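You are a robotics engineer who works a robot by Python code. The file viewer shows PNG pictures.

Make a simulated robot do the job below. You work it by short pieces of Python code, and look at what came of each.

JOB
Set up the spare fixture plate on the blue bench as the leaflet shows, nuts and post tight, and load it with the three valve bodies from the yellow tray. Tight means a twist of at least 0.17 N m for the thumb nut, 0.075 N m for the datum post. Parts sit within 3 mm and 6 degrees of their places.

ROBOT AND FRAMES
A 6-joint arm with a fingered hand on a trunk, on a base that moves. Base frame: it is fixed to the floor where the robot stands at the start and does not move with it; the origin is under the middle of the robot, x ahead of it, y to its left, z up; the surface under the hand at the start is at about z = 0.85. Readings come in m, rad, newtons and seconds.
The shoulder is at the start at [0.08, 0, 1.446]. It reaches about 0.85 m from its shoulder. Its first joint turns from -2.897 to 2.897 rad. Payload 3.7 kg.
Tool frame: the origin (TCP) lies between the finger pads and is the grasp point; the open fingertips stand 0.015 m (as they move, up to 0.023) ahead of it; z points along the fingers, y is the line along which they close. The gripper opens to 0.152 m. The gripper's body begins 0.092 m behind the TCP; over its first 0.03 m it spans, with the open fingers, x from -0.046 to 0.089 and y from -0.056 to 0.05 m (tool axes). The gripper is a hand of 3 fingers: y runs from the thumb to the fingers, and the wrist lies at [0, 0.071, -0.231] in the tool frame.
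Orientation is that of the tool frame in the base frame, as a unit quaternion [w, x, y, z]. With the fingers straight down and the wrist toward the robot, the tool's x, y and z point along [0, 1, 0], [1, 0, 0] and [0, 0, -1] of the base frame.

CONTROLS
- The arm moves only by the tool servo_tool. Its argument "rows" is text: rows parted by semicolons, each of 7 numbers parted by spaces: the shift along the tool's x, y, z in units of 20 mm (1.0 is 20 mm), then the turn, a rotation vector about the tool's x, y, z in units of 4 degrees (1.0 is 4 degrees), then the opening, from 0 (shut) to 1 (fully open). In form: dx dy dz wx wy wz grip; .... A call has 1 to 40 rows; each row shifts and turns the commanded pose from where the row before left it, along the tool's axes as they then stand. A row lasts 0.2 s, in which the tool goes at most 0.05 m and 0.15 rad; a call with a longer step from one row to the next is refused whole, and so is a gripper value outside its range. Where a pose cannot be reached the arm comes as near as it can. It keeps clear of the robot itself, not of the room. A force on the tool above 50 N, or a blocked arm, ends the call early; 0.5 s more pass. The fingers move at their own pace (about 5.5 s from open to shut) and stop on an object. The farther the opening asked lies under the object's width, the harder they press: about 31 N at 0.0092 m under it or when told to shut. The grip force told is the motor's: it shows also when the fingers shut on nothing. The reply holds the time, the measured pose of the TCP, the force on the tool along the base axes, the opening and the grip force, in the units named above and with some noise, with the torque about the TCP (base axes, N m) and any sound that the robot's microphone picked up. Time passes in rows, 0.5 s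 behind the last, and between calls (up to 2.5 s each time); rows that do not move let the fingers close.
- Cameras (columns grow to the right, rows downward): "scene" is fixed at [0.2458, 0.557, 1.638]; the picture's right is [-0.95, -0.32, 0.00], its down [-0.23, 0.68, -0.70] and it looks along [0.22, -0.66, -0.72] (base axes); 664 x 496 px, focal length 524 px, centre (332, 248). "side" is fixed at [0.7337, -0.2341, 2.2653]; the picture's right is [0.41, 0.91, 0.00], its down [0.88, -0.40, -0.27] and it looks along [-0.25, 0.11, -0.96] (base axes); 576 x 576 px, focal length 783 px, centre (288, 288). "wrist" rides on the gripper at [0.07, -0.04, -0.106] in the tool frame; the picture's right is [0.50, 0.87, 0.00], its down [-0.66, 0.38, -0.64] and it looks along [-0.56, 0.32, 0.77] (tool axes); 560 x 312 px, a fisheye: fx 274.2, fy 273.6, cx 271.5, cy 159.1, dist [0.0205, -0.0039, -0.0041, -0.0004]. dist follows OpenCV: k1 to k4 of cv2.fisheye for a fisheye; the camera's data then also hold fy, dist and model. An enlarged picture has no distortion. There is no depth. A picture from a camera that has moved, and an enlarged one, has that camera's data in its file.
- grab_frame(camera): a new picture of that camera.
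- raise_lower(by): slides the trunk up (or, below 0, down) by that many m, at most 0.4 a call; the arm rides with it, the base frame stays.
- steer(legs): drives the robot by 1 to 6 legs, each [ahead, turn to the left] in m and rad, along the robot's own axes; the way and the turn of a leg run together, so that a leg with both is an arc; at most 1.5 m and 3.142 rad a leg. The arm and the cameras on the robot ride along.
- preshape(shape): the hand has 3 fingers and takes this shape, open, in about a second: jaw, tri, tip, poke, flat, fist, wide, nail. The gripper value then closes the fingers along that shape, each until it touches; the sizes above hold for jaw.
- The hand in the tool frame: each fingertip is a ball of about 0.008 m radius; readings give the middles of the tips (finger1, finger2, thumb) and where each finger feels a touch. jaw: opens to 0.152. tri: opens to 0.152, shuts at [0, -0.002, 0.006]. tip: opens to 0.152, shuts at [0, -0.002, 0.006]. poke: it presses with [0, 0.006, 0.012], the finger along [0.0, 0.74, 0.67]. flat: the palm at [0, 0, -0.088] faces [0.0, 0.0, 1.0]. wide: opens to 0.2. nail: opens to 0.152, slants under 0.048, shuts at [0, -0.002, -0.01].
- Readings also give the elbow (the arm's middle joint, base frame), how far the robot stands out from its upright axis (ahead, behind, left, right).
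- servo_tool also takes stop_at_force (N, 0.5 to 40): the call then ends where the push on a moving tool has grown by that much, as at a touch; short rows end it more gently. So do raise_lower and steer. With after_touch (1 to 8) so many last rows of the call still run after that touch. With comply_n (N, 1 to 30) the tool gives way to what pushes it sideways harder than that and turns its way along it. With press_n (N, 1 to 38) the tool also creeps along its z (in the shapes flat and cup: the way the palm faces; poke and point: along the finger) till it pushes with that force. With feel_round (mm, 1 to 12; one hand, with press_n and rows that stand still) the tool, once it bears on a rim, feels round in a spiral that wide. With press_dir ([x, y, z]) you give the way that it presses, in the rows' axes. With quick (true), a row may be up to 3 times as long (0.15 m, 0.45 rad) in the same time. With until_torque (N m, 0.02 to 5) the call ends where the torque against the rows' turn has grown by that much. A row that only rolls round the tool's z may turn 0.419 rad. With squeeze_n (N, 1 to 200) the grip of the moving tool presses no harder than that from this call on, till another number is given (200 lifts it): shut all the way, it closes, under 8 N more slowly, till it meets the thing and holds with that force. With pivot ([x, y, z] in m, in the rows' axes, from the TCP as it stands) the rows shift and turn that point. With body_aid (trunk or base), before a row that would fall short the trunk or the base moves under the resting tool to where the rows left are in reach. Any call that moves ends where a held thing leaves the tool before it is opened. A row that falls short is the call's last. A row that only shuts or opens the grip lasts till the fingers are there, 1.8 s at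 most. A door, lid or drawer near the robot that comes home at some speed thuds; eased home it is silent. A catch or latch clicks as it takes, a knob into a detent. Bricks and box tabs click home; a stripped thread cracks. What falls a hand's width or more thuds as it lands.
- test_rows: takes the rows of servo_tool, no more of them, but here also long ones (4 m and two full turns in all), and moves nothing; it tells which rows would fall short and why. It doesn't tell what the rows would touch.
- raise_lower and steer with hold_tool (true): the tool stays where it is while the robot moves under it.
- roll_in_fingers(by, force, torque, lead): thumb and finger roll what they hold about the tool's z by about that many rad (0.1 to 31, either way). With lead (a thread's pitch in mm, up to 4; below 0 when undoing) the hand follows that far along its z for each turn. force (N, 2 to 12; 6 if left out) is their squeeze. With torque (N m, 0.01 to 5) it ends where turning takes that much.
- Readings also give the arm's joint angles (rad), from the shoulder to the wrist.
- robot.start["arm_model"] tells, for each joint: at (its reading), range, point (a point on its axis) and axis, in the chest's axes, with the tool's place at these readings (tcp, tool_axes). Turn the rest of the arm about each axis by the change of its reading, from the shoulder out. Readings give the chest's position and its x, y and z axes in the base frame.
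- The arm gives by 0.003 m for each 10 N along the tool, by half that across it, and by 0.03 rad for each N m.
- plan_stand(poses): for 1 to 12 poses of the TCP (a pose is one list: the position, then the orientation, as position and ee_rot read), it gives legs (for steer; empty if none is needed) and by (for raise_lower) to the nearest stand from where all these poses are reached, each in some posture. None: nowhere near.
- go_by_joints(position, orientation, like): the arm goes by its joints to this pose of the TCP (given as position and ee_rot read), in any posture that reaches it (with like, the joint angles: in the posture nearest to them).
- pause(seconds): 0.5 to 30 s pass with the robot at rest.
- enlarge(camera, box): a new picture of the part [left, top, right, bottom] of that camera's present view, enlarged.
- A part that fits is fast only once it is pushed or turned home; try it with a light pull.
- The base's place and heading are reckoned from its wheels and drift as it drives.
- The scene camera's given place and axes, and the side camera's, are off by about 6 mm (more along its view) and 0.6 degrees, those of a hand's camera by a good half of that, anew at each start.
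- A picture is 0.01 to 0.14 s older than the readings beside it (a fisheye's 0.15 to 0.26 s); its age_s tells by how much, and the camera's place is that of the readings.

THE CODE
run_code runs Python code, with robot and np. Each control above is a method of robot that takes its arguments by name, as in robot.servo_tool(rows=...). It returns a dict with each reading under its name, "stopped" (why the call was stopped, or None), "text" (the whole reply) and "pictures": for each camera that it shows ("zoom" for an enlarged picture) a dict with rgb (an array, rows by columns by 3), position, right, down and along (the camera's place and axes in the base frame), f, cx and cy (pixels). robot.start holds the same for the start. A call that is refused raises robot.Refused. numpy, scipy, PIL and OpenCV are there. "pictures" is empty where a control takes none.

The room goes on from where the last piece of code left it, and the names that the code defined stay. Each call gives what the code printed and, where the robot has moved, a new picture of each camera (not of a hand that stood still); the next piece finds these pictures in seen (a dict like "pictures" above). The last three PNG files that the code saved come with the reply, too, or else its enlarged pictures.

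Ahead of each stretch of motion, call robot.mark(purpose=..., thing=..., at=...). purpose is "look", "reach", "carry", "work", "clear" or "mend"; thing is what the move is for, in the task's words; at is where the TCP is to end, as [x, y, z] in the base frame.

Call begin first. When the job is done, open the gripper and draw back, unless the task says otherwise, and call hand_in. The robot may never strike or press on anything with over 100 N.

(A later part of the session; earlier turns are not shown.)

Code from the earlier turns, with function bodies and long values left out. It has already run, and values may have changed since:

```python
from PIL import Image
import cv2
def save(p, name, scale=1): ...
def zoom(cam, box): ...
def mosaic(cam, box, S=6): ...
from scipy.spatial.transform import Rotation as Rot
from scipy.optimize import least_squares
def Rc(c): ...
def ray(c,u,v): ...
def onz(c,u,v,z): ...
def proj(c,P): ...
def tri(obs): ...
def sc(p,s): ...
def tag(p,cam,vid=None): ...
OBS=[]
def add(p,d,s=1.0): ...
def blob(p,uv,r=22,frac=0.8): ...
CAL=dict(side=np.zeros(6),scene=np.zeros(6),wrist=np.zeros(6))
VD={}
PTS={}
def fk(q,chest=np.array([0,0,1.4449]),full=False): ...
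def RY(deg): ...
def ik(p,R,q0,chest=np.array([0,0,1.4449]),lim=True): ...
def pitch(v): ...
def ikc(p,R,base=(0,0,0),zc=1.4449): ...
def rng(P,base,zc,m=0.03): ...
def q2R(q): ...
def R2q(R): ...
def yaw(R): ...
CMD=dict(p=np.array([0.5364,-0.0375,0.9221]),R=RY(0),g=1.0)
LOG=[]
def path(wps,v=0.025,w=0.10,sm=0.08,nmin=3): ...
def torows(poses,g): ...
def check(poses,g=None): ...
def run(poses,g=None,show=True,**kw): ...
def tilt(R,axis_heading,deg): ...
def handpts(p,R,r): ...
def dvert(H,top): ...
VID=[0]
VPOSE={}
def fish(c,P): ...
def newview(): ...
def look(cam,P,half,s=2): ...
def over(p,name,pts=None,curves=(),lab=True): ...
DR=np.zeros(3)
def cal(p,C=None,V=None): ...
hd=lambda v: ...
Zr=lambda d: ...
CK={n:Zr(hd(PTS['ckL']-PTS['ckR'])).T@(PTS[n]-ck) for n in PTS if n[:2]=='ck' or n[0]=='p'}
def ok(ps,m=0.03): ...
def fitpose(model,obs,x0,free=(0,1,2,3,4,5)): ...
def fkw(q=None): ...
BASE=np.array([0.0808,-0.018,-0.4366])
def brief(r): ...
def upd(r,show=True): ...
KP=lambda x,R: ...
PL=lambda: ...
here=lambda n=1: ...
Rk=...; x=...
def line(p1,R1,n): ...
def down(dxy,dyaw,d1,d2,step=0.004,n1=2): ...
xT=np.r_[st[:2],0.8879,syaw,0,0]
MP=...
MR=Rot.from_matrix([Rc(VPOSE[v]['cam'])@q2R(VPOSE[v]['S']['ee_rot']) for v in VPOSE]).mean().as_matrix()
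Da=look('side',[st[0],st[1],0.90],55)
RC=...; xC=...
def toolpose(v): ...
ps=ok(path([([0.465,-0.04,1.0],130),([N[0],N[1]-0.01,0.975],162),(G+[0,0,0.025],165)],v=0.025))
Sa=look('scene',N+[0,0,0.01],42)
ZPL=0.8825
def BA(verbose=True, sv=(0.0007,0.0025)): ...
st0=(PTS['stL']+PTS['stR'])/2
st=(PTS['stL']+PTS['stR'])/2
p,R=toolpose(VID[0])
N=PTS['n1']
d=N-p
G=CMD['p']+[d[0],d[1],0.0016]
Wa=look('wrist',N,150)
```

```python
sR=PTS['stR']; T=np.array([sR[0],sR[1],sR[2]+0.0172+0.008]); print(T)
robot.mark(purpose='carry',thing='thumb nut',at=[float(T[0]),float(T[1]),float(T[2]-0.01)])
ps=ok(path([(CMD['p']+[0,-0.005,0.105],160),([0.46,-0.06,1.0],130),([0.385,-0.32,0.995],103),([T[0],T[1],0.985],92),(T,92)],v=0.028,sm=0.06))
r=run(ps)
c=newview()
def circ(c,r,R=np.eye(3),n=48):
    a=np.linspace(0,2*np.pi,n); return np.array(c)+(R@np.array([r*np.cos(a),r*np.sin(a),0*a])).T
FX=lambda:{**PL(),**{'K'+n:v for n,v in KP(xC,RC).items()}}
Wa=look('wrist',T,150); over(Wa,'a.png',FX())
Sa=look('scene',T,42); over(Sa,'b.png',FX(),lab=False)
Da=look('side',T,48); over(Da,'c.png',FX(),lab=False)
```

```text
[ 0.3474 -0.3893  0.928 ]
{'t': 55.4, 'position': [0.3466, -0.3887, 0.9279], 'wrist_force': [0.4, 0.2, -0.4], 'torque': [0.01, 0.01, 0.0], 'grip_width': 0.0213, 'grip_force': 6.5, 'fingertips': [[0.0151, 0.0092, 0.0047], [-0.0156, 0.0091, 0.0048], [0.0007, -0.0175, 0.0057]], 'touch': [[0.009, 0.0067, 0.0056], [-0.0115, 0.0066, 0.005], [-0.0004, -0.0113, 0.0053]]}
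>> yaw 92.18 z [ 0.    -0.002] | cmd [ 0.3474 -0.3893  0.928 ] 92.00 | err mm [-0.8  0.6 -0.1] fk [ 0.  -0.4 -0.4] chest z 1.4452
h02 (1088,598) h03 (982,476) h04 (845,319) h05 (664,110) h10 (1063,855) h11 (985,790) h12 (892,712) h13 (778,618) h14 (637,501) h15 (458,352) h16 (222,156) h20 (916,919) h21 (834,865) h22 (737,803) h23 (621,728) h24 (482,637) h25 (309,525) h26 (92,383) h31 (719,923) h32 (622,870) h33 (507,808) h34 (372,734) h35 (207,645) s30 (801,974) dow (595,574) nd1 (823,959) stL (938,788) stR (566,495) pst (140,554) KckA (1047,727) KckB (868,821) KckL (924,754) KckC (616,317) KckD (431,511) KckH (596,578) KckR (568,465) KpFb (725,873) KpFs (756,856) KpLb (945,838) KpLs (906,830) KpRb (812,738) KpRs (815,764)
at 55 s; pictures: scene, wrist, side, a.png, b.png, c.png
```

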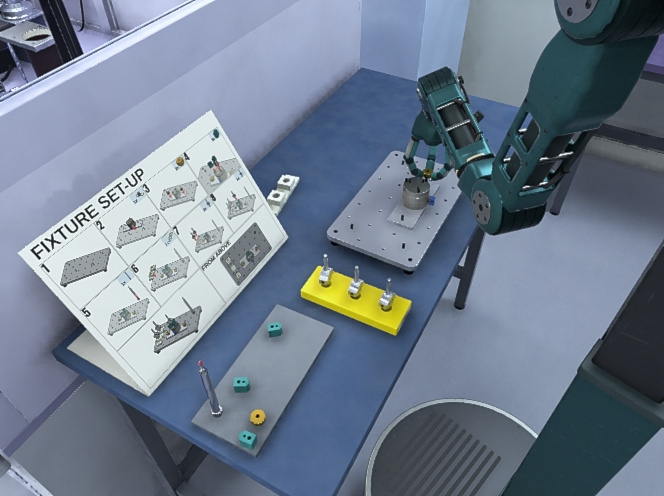

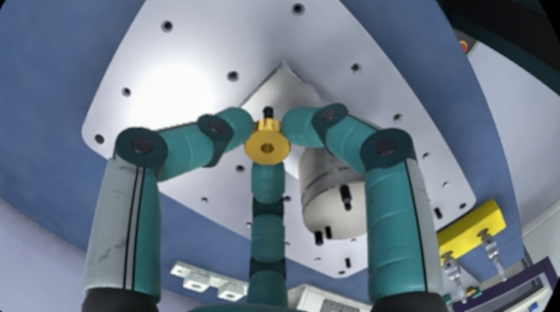

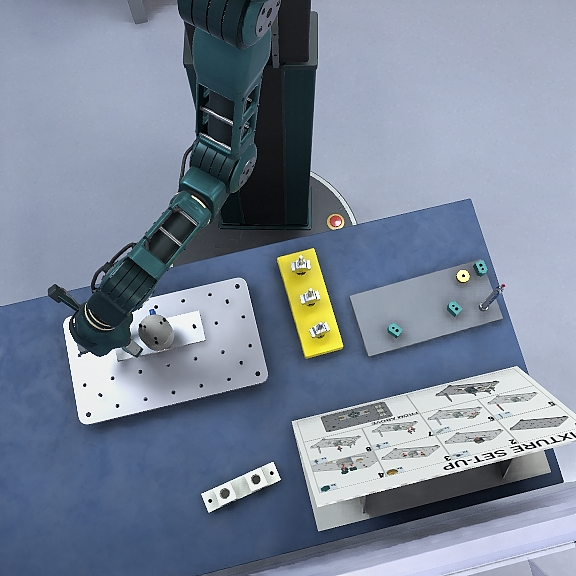

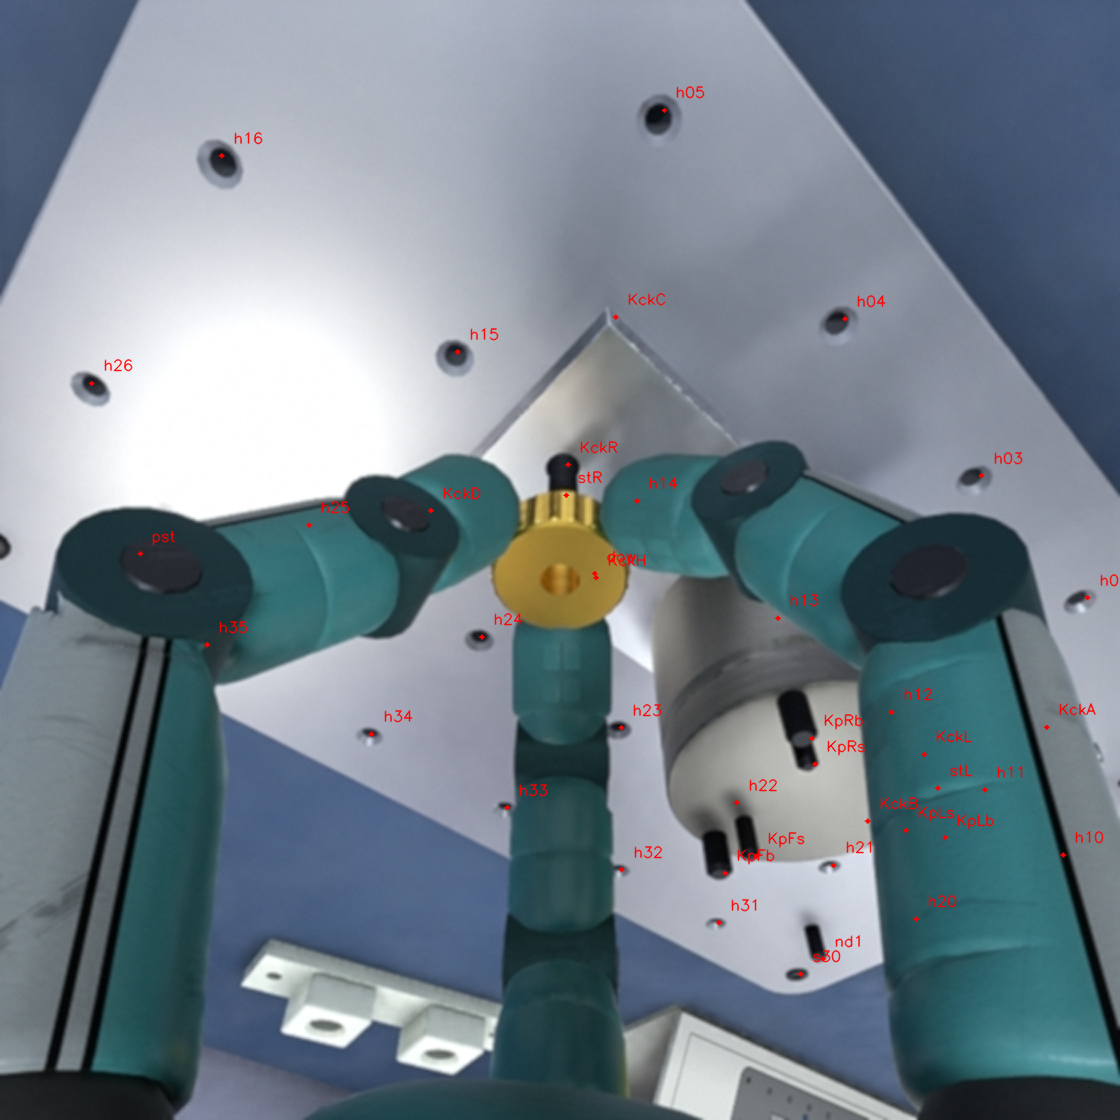

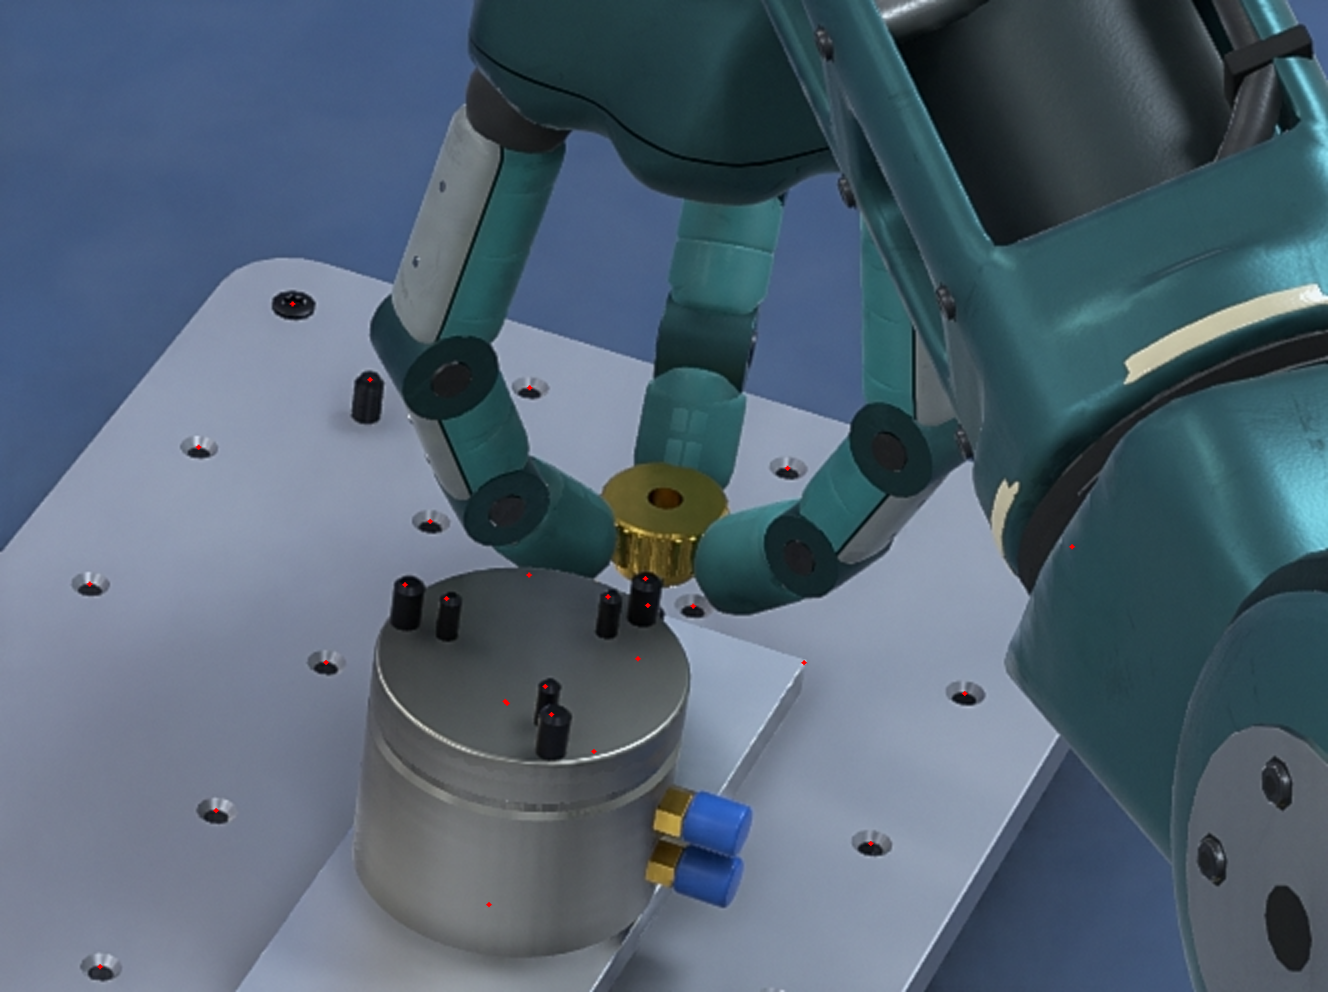

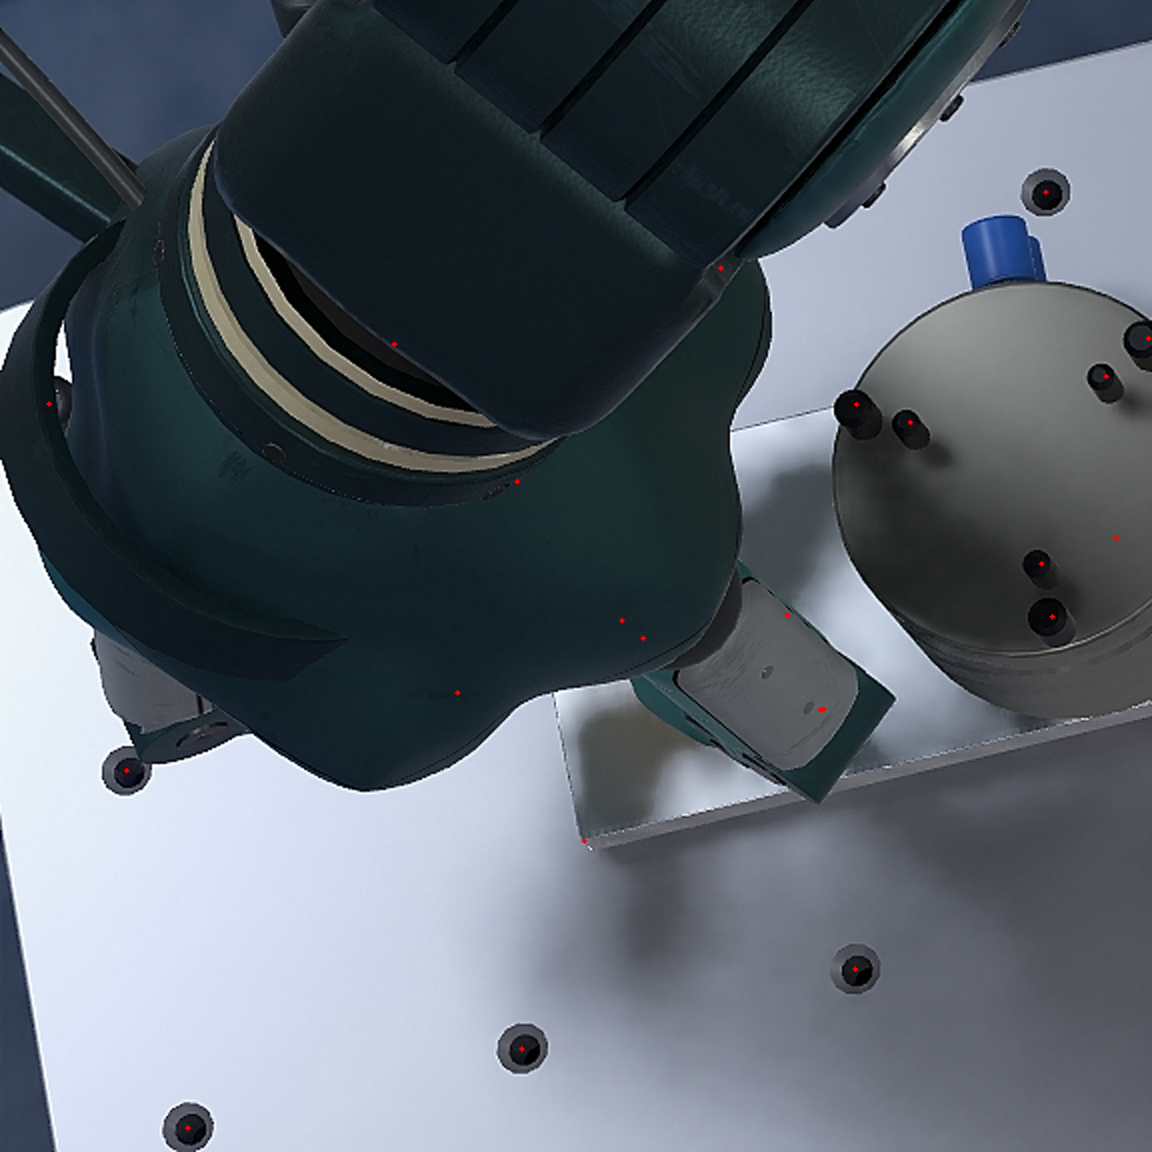

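```python
add(Wa,dict(h05=(660,118),h16=(220,164),h15=(455,357),h04=(840,323),h26=(91,389),h03=(975,479),h02=(1081,601),h24=(479,640),h34=(370,737),h23=(617,730),h21=(830,867),h31=(716,924),s30=(796,975),neR=(274,976),neB0=(325,1027),neB1=(439,1056)),1.2)
BA()
Pn,e=tri([(cal(Wa),560,579),(cal(Sa),665,498)]); p,R=toolpose(VID[0]); print(Pn,e,PTS['stR'],(PTS['stR']-Pn)*1000,'tool',p,R[:,2],R.T@(Pn-p))
over(Wa,'a.png',curves=[circ(Pn,0.0113),circ(Pn,0.0032)]); over(Sa,'b.png',curves=[circ(Pn,0.0113),circ(Pn-[0,0,0.0154],0.008)])
for n,b in [('a.png',(440,440,680,680)),('b.png',(560,420,780,640))]: Image.open(n).crop(b).resize((720,720),Image.LANCZOS).save(n)
```

```text
cost 68 n 321 wrist [ 0.0018  0.0021 -0.0035  0.0032 -0.0016 -0.0019] lastV [ 0.3 -0.3 -0.7  0.4  1.7 -0. ] pitch 0.05013
[]
[ 0.3476 -0.389   0.928 ] [0.0001, 0.0001] [ 0.3475 -0.3889  0.9028] [ -0.0443   0.1231 -25.181 ] tool [ 0.3471 -0.3895  0.928 ] [-0.0019 -0.0006 -1.    ] [-0.0005  0.0004  0.    ]
at 55 s; pictures: a.png, b.png
```

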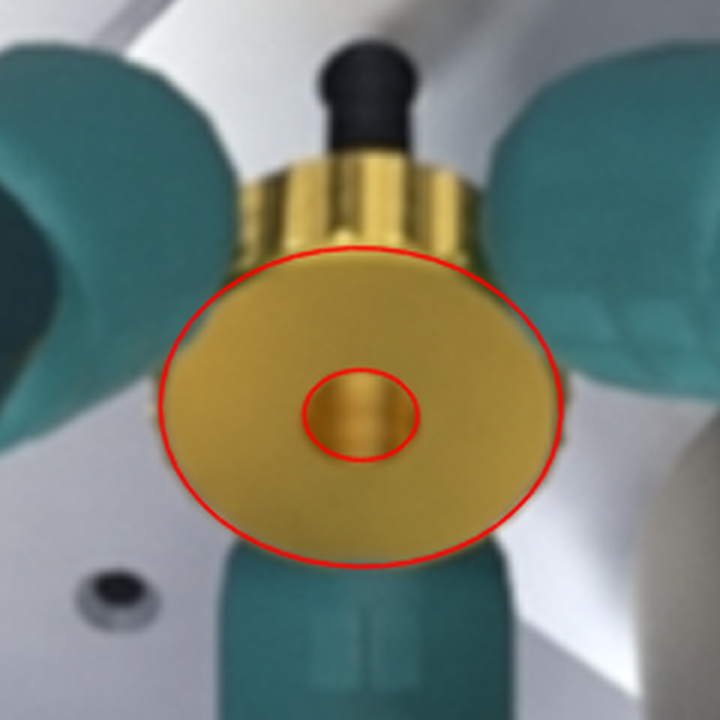

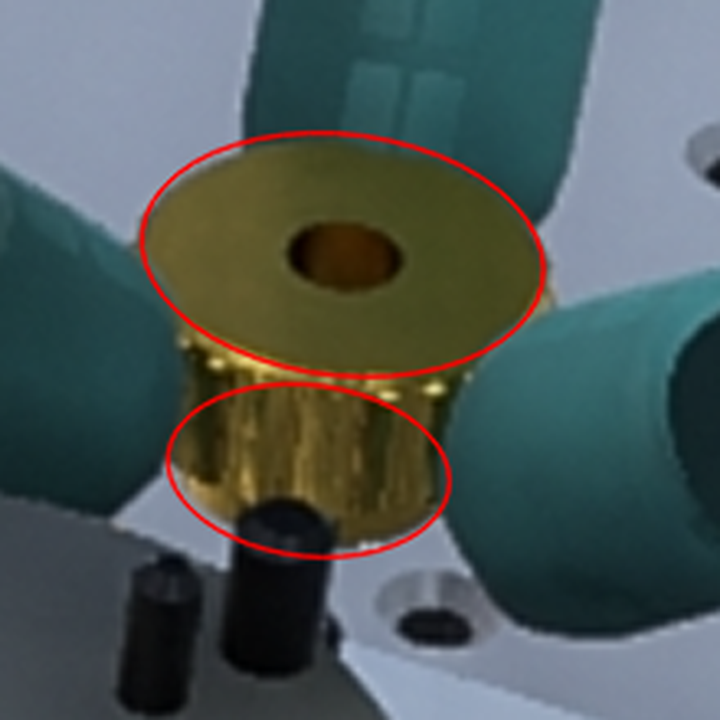

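```python
def resync(r,p0,ps):
    # after a stop the commanded pose lies on the path, as far as the tool got
    if r['stopped']:
        z=(r['position'][2]+fkw()[0][2])/2
        CMD['p'][2]=z; print('cmd z ->',z)
r=run(ok(down((0,0.0001),0,0.006,0.014,step=0.002)),stop_at_force=3); resync(r,None,None)
c=newview()
Wa=look('wrist',CMD['p'],150); over(Wa,'a.png',FX(),lab=False)
Sa=look('scene',CMD['p'],42); over(Sa,'b.png',FX(),lab=False)
```

```text
{'t': 57.9, 'position': [0.3466, -0.3894, 0.9101], 'wrist_force': [-0.9, -1.0, 1.3], 'torque': [0.0, -0.04, -0.02], 'grip_width': 0.0217, 'grip_force': 8.8, 'fingertips': [[0.0141, 0.0074, 0.0056], [-0.0156, 0.0091, 0.0048], [-0.0003, -0.0173, 0.0055]], 'touch': [[0.0086, 0.0079, 0.0048], [-0.011, 0.0071, 0.0051], [-0.0003, -0.0113, 0.005]]}
  !! stopped in row 9: the force on the tool changed by as much as was asked; the commanded pose now lies on the row's line, as far along as the tool got
>> yaw 92.18 z [ 0.    -0.002] | cmd [ 0.3474 -0.3892  0.908 ] 92.00 | err mm [-0.8 -0.2  2.1] fk [ 0.5 -0.9  1.7] chest z 1.4452
cmd z -> 0.9099172054031253
at 58 s; pictures: scene, wrist, side, a.png, b.png
```

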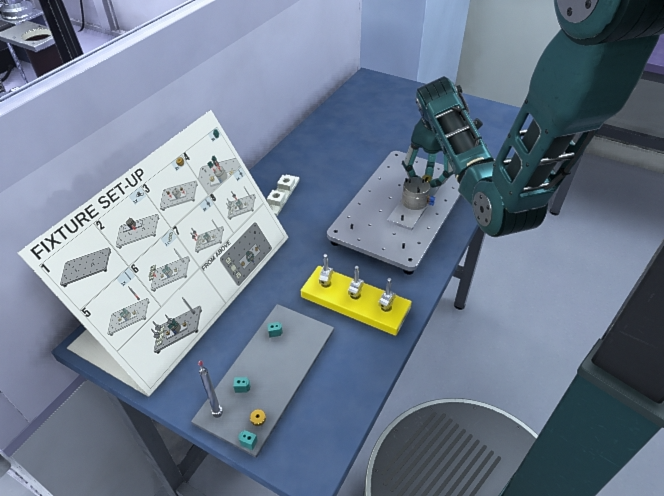

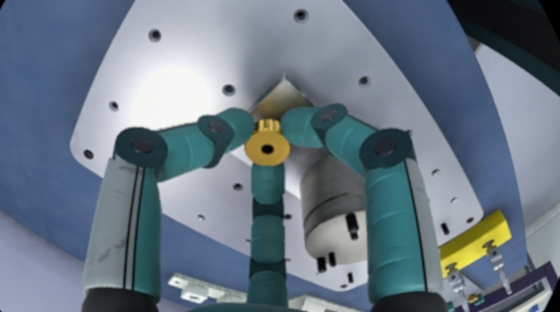

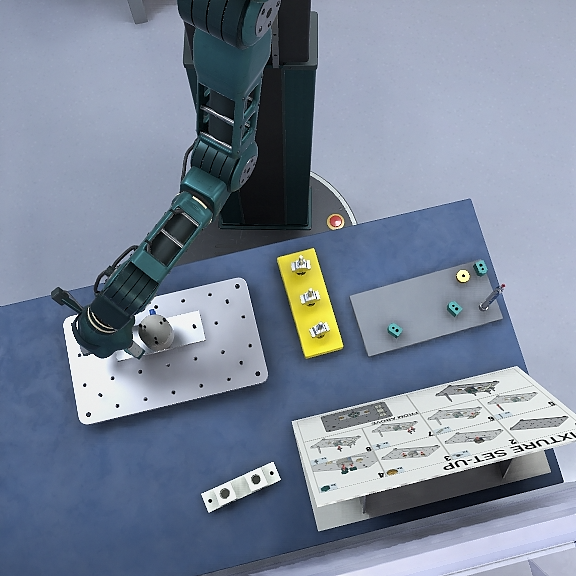

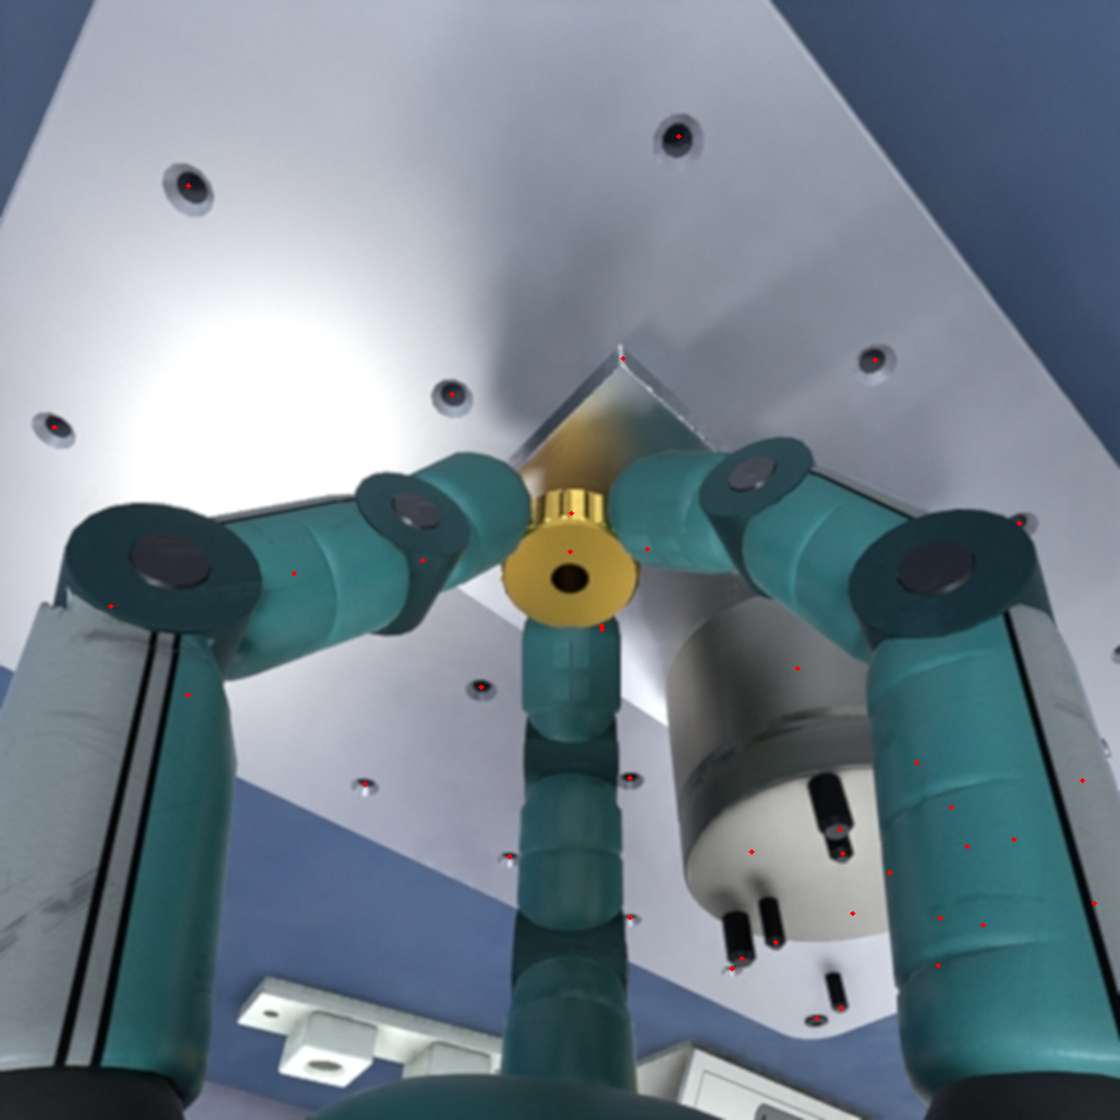

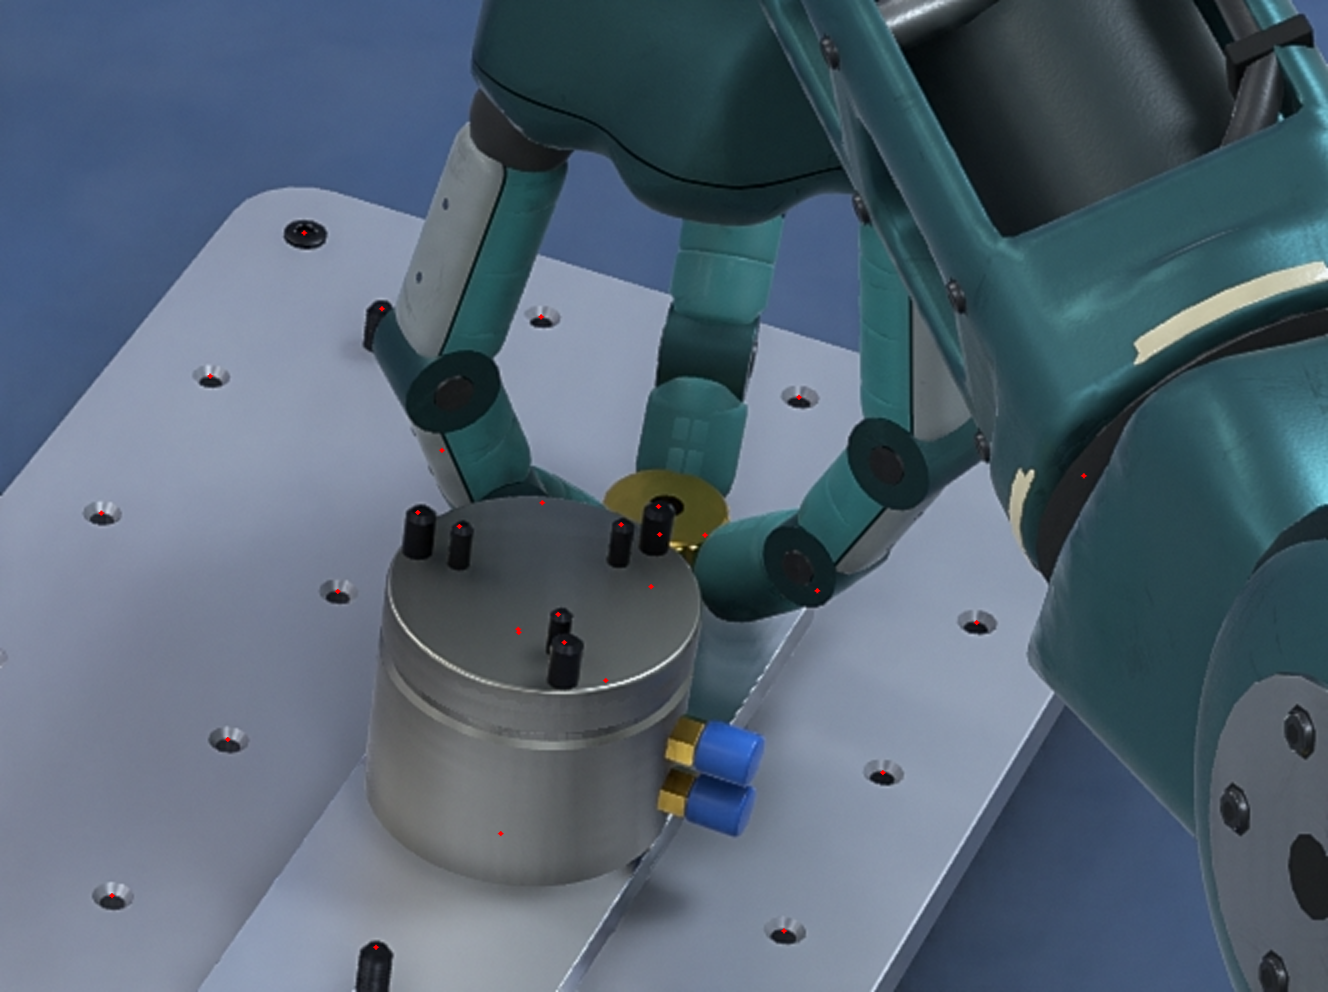

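```python
robot.mark(purpose='work',thing='thumb nut',at=[float(CMD['p'][0]),float(CMD['p'][1]),0.907])
r=upd(robot.roll_in_fingers(by=0.55,lead=1.0,torque=0.2)); print(r['joint angles'],LOG[-2]['joint angles'])
c=newview()
Wa=look('wrist',CMD['p'],150); over(Wa,'a.png',FX(),lab=False)
```

```text
{'t': 61.9, 'position': [0.3464, -0.3893, 0.9102], 'wrist_force': [-0.3, -0.2, -0.5], 'mean force': [0.12, 0.31, 0.25], 'torque': [0.0, -0.03, 0.0], 'grip_width': 0.0314, 'grip_force': 0.1, 'fingertips': [[0.02, 0.0114, 0.0063], [-0.0201, 0.0126, 0.0061], [0.0004, -0.0232, 0.0063]]}
  !! fingers rolled: 0.559
  !! strokes: 1
>> yaw 60.82 z [ 0.0029 -0.0049] | cmd [ 0.3474 -0.3892  0.9099] 92.00 | err mm [-1.  -0.1  0.3] fk [-0.4 -0.9 -0.2] chest z 1.4452
[0.443, 0.176, 0.0, 1.621, -0.646, -1.511, -1.995] [0.511, 0.093, 0.0, 1.73, -0.386, -1.234, -2.541]
at 62 s; pictures: scene, wrist, side, a.png
```

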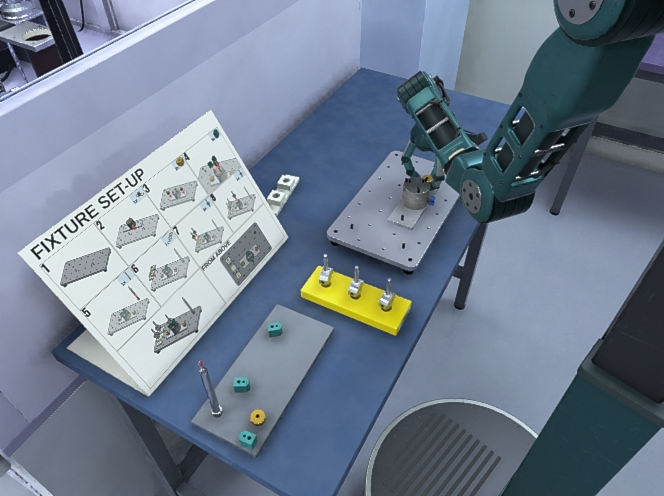

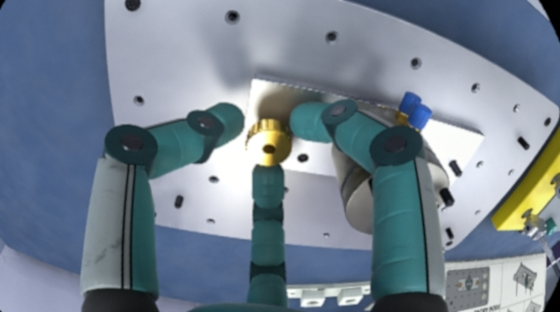

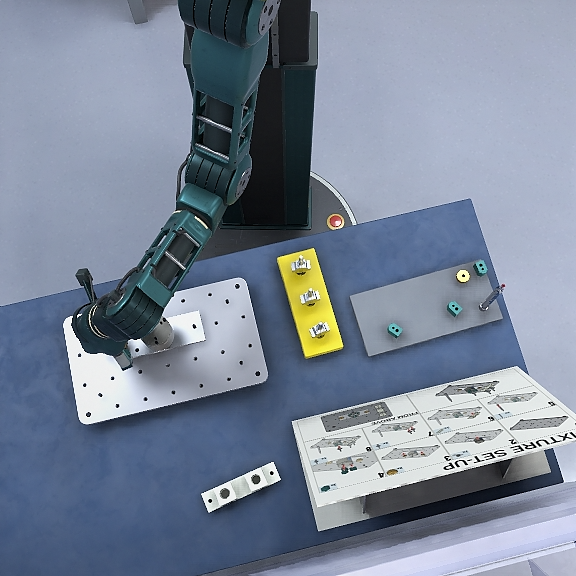

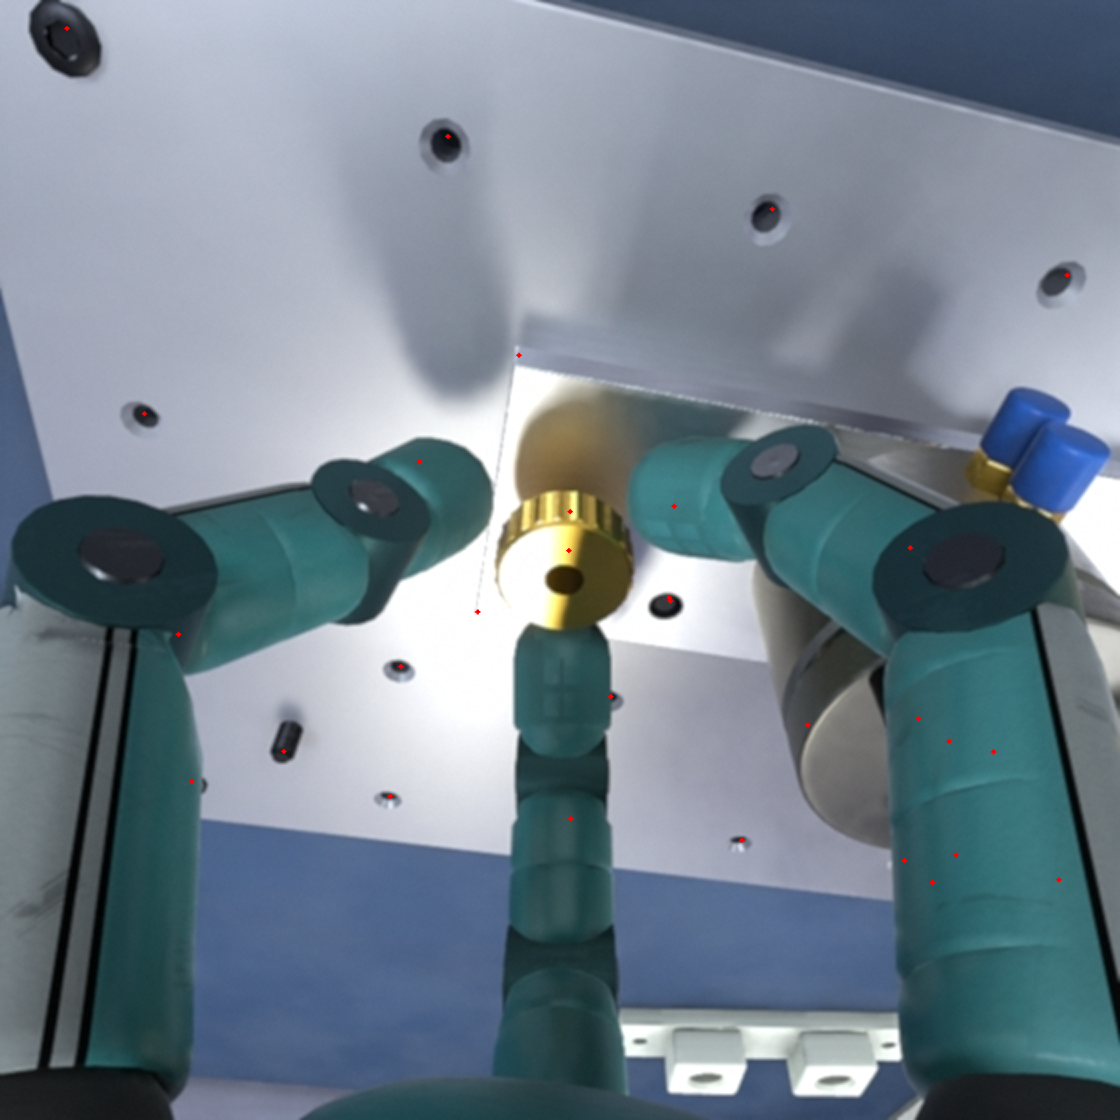

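```python
CMD['R']=RY(60.7); CMD['g']=0.0314/0.152
def pnp(W,d,s=1.2,pts=None):
    pts=PTS if pts is None else pts
    v=W['vid']; P=np.array([pts[n] for n in d]); UV=np.array([d[n] for n in d],float)
    def f(x): return np.r_[((proj(cal(W,V={v:x}),P)-UV)/s).ravel(),x/np.array([.001]*3+[.003]*3)]
    s_=least_squares(f,np.zeros(6),x_scale=0.001,loss='soft_l1',f_scale=2); VD[v]=s_.x
    return np.round(s_.fun[:-6]*s,1)
def holes(W,names,r=0.0036,srch=16):
    # find countersunk holes by their dark core; returns corrected centres
    c=cal(W); g=cv2.GaussianBlur(cv2.cvtColor(W['rgb'],cv2.COLOR_RGB2GRAY).astype(np.float32),(0,0),1.0)
    gx=cv2.Sobel(g,cv2.CV_32F,1,0); gy=cv2.Sobel(g,cv2.CV_32F,0,1); out={}
    from scipy.ndimage import map_coordinates as mc
    for n in names:
        E=proj(c,circ(PTS[n],r,n=41))[:-1]; t=np.roll(E,-1,0)-np.roll(E,1,0); N_=np.c_[t[:,1],-t[:,0]]; N_/=np.linalg.norm(N_,axis=1)[:,None]
        E2=proj(c,circ(PTS[n]-[0,0,0.0014],0.0022,n=41))[:-1]
        o=np.arange(-srch,srch+.1,0.5); dx,dy=np.meshgrid(o,o); sc_=0
        for EE in (E,E2):
            X=EE[:,0,None,None]+dx-.5; Y=EE[:,1,None,None]+dy-.5
            sc_=sc_+np.sqrt(np.abs(mc(gx,[Y,X],order=1)*N_[:,0,None,None]+mc(gy,[Y,X],order=1)*N_[:,1,None,None])).sum(0)
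        i=np.unravel_index(np.argmax(sc_),sc_.shape); out[n]=proj(c,PTS[n])[0]+[dx[i],dy[i]]
    return out
h=holes(Wa,['h05','h04','h03','h16','h25','h35','h33']); print(h); print(pnp(Wa,h))
def onaxis(W,uv,xy):
    o,d=ray(cal(W),*uv); t=((np.array(xy)-o[:2])@d[:2])/(d[:2]@d[:2]); return o+t*d
print('nut top',onaxis(Wa,(564,579),PTS['stR'][:2]),toolpose(VID[0])[0])
for nm in ('stR','stL'):
  P=np.r_[PTS[nm][:2],0.908]
  for zc in (1.445,1.478):
    okk=[t for t in range(-60,300) if ikc(P,RY(t),BASE,zc)[1]>0.02]
    print(nm,zc,[(a,b) for a,b in zip([okk[0]]+[okk[i+1] for i in range(len(okk)-1) if okk[i+1]-okk[i]>1],[okk[i] for i in range(len(okk)-1) if okk[i+1]-okk[i]>1]+[okk[-1]])])
Sa=look('scene',CMD['p'],42); over(Sa,'b.png',FX(),lab=False)
```

```text
{'h05': array([444.4534, 147.4278]), 'h04': array([767.475 , 219.7056]), 'h03': array([1060.8156,  285.1705]), 'h16': array([141.968 , 420.2776]), 'h25': array([399.1711, 671.0401]), 'h35': array([387.6919, 800.1943]), 'h33': array([738.8001, 844.0969])}
[ 0.1 -0.4 -0.  -0.3 -0.  -0.2  0.6  0.5 -0.6  0.5  0.  -0.  -0.3 -0. ]
nut top [ 0.3475 -0.389   0.9089] [ 0.346  -0.3898  0.9093]
stR 1.445 [(11, 112), (127, 228)]
stR 1.478 [(-3, 113), (127, 243)]
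stL 1.445 [(40, 129), (144, 233)]
stL 1.478 [(30, 130), (143, 243)]
at 62 s; pictures: b.png
```

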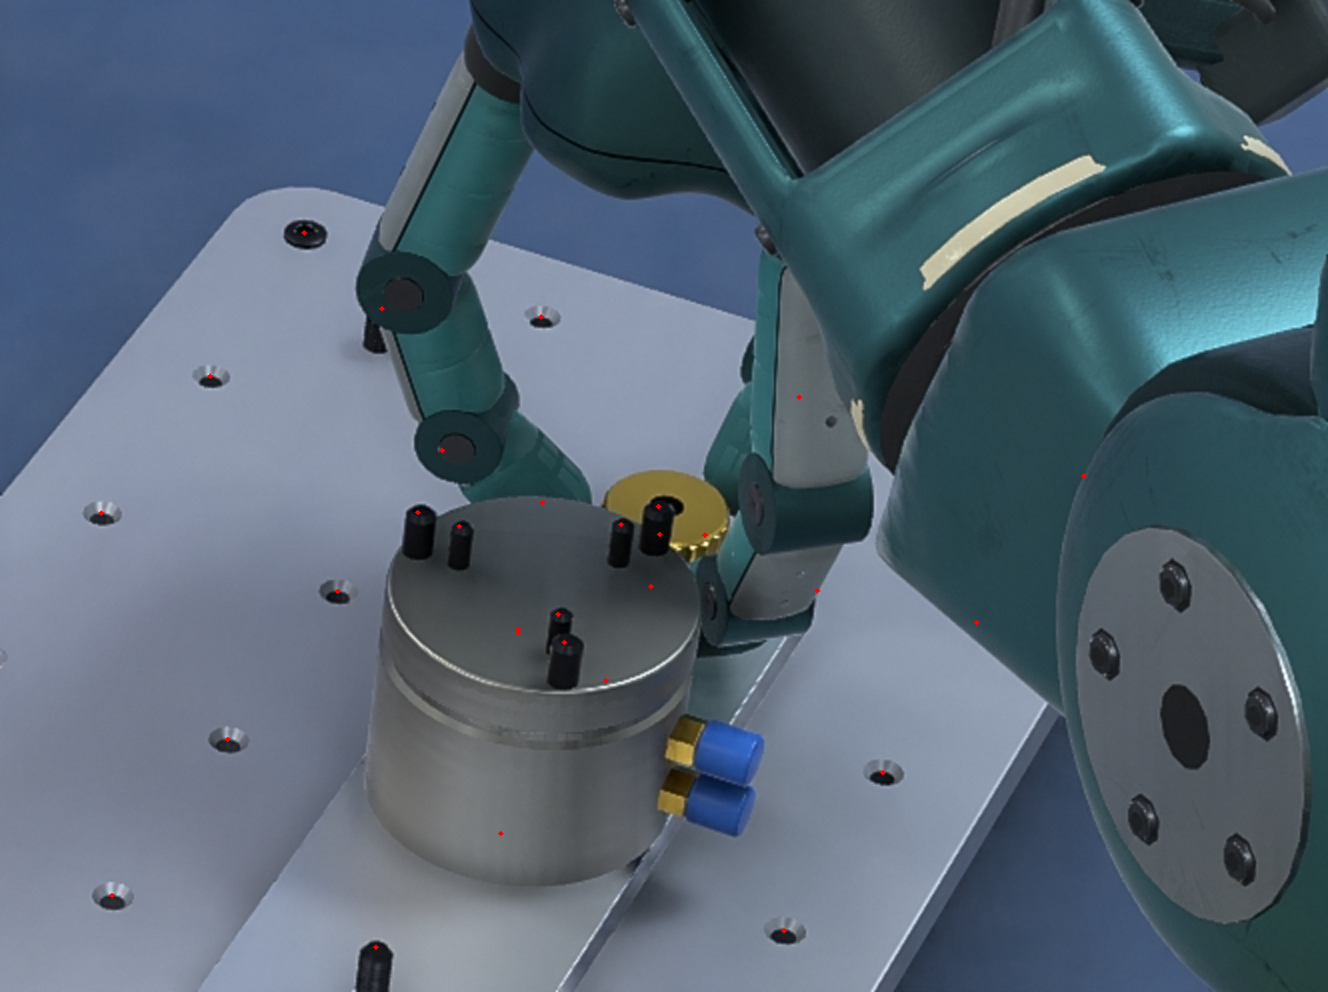

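```python
p,R=toolpose(VID[0])
J={}
for n,a,b in [('mid',(756,501),(963,560)),('dist',(709,602),(773,461))]:
    P,e=tri([(cal(Sa),*a),(cal(Wa),*b)]); q=R.T@(P-p); J[n]=(q[:2]@[.866,.5],q[:2]@[.5,-.866],q[2]); print(n,np.array(J[n]),e)
def dchuck(X):
    dr=np.hypot(*(X[:,:2]-xC[:2]).T)-0.0277; dz=X[:,2]-(xC[2]+0.044)
    d=np.where((dr>0)&(dz>0),np.hypot(dr,dz),np.maximum(dr,dz))
    for n in ('pFb','pLb','pRb'):
        t=KP(xC,RC)[n]; d=np.minimum(d,np.hypot(np.hypot(*(X[:,:2]-t[:2]).T),np.maximum(X[:,2]-t[2]+0.002,0))-0.003)
    return d
def fing(p,R,dr=0):
    out=[]
    for a in (30,150,270):
        d=np.array([np.cos(np.radians(a)),np.sin(np.radians(a)),0])
        K=[d*0.04+[0,0,-0.09],d*(J['mid'][0]+.6*dr)+[0,0,J['mid'][2]],d*(J['dist'][0]+dr)+[0,0,J['dist'][2]],d*(0.023+dr)+[0,0,0.006]]
        for i in range(3):
            for t in np.linspace(0,1,10): out.append(K[i]*(1-t)+K[i+1]*t)
    return p+np.array(out)@R.T
for z in (0.909,0.9065):
    print(z,[(t,round(1000*dchuck(fing(np.r_[PTS['stR'][:2],z],RY(t))).min(),1)) for t in (50,53,56,59,100,103,106,109)])
    print(z,[(t,round(1000*dchuck(fing(np.r_[PTS['stL'][:2],z],RY(t))).min(),1)) for t in (110,113,116,119,40,43,46)])
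```

```text
mid [ 0.0509 -0.0028 -0.0361] [0.0056, 0.0056]
dist [ 0.0355 -0.0015 -0.0011] [0.0052, 0.0052]
0.909 [(50, np.float64(8.0)), (53, np.float64(10.3)), (56, np.float64(12.7)), (59, np.float64(15.0)), (100, np.float64(15.0)), (103, np.float64(12.6)), (106, np.float64(10.3)), (109, np.float64(8.0))]
0.909 [(110, np.float64(7.1)), (113, np.float64(9.4)), (116, np.float64(11.7)), (119, np.float64(14.1)), (40, np.float64(14.4)), (43, np.float64(12.0)), (46, np.float64(9.7))]
0.9065 [(50, np.float64(7.5)), (53, np.float64(9.9)), (56, np.float64(12.4)), (59, np.float64(14.9)), (100, np.float64(14.8)), (103, np.float64(12.4)), (106, np.float64(9.9)), (109, np.float64(7.5))]
0.9065 [(110, np.float64(6.6)), (113, np.float64(9.0)), (116, np.float64(11.5)), (119, np.float64(14.0)), (40, np.float64(14.2)), (43, np.float64(11.8)), (46, np.float64(9.3))]
at 62 s; pictures: none, as the robot has not moved
```

```python
def short(r): return 'F%s Tz %.2f w %.4f gf %.1f yaw %.1f z %.4f t %.1f %s'%(r['wrist_force'],r['torque'][2],r['grip_width'],r['grip_force'],yaw(q2R(r['ee_rot'])),r['position'][2],r['t'],[l for l in r['text'].split('\n') if l.split(':')[0] not in ('t','position','ee_rot','wrist_force','mean force','torque','grip_width','grip_force','shape','fingertips','touch','joint angles','elbow',"joints allow a turn about the tool's z of",'trunk travel left (down, up)','robot x, y, heading','stands out','chest position','chest axes')])
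def stroke(P,th0,th1,gopen,sq,tq,dz=0.0,step=11.5,back=16):
    P=np.array(P,float); nb=max(1,int(np.ceil(abs(th0-yaw(CMD['R']))/back)))
    ps=(here(1) if CMD['g']<0.01 else [])+line(P,th0,nb)
    r=run(ok(ps+[ps[-1]],0.015),[gopen]*len(ps)+[0],show=False,squeeze_n=sq); print('  grip',short(r))
    assert not r['stopped']
    n=int(np.ceil(abs(th1-th0)/step))
    r=run(ok(line(P-[0,0,dz],th1,n),0.015),show=False,until_torque=tq); print('  turn',short(r))
    if r['stopped']: CMD['R']=RY((yaw(q2R(r['ee_rot']))+yaw(fkw()[1]))/2)
    return r
def dark(W,P,r=0.0032,srch=14):
    from scipy.ndimage import map_coordinates as mc
    c=cal(W); g=cv2.GaussianBlur(cv2.cvtColor(W['rgb'],cv2.COLOR_RGB2GRAY).astype(np.float32),(0,0),1.5)
    gx=cv2.Sobel(g,cv2.CV_32F,1,0); gy=cv2.Sobel(g,cv2.CV_32F,0,1)
    E=proj(c,circ(P,r,n=41))[:-1]; t=np.roll(E,-1,0)-np.roll(E,1,0); N_=np.c_[t[:,1],-t[:,0]]; N_/=np.linalg.norm(N_,axis=1)[:,None]
    N_*=np.sign(((E-E.mean(0))*N_).sum())
    o=np.arange(-srch,srch+.1,0.25); dx,dy=np.meshgrid(o,o)
    X=E[:,0,None,None]+dx-.5; Y=E[:,1,None,None]+dy-.5
    s=np.sqrt(np.maximum(0,mc(gx,[Y,X],order=1)*N_[:,0,None,None]+mc(gy,[Y,X],order=1)*N_[:,1,None,None])).sum(0)
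    i=np.unravel_index(np.argmax(s),s.shape); return proj(c,P)[0]+[dx[i],dy[i]]
def nutz(stud,names,z0=0.908):
    global Wa
    newview(); Wa=look('wrist',CMD['p'],150); e=pnp(Wa,holes(Wa,names))
    uv=dark(Wa,np.r_[PTS[stud][:2],z0]); P=onaxis(Wa,uv,PTS[stud][:2]); print('nut top',P,'tool',toolpose(VID[0])[0],'res',np.abs(e).max())
    over(Wa,'a.png',FX(),curves=[circ(P,0.0032)],lab=False); return P
Pw=CMD['p']+[0.0005,0.0004,0.0003]
for i in range(4):
    r=stroke(Pw,102,57,0.2,8,0.12)
    if r['stopped']: break
nutz('stR',['h05','h04','h03','h16','h25','h35','h33'])
```

```text
grip F[0.0, 0.1, 0.4] Tz -0.03 w 0.0214 gf 6.4 yaw 101.8 z 0.9102 t 64.2 []
  turn F[-0.9, 0.2, 0.9] Tz 0.02 w 0.0216 gf 7.8 yaw 56.8 z 0.9102 t 65.4 []
  grip F[-0.4, 0.3, -0.1] Tz -0.03 w 0.0193 gf 5.8 yaw 101.9 z 0.9101 t 68.5 []
  turn F[-2.7, 1.6, -0.3] Tz 0.04 w 0.0194 gf 8.3 yaw 56.5 z 0.9100 t 69.8 []
  grip F[-0.3, 1.5, -0.2] Tz -0.01 w 0.0203 gf 5.4 yaw 101.8 z 0.9103 t 72.8 []
  turn F[0.2, -0.4, -0.2] Tz 0.03 w 0.0202 gf 5.9 yaw 57.0 z 0.9083 t 74.1 []
  grip F[0.2, -0.8, -0.4] Tz 0.02 w 0.0201 gf 5.2 yaw 101.8 z 0.9098 t 77.2 []
  turn F[0.5, -0.4, 1.7] Tz -0.02 w 0.0204 gf 5.6 yaw 56.6 z 0.9110 t 78.6 []
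nut top [ 0.3475 -0.389   0.9086] tool [ 0.3471 -0.3898  0.9092] res 0.7
at 79 s; pictures: scene, wrist, side, a.png
```

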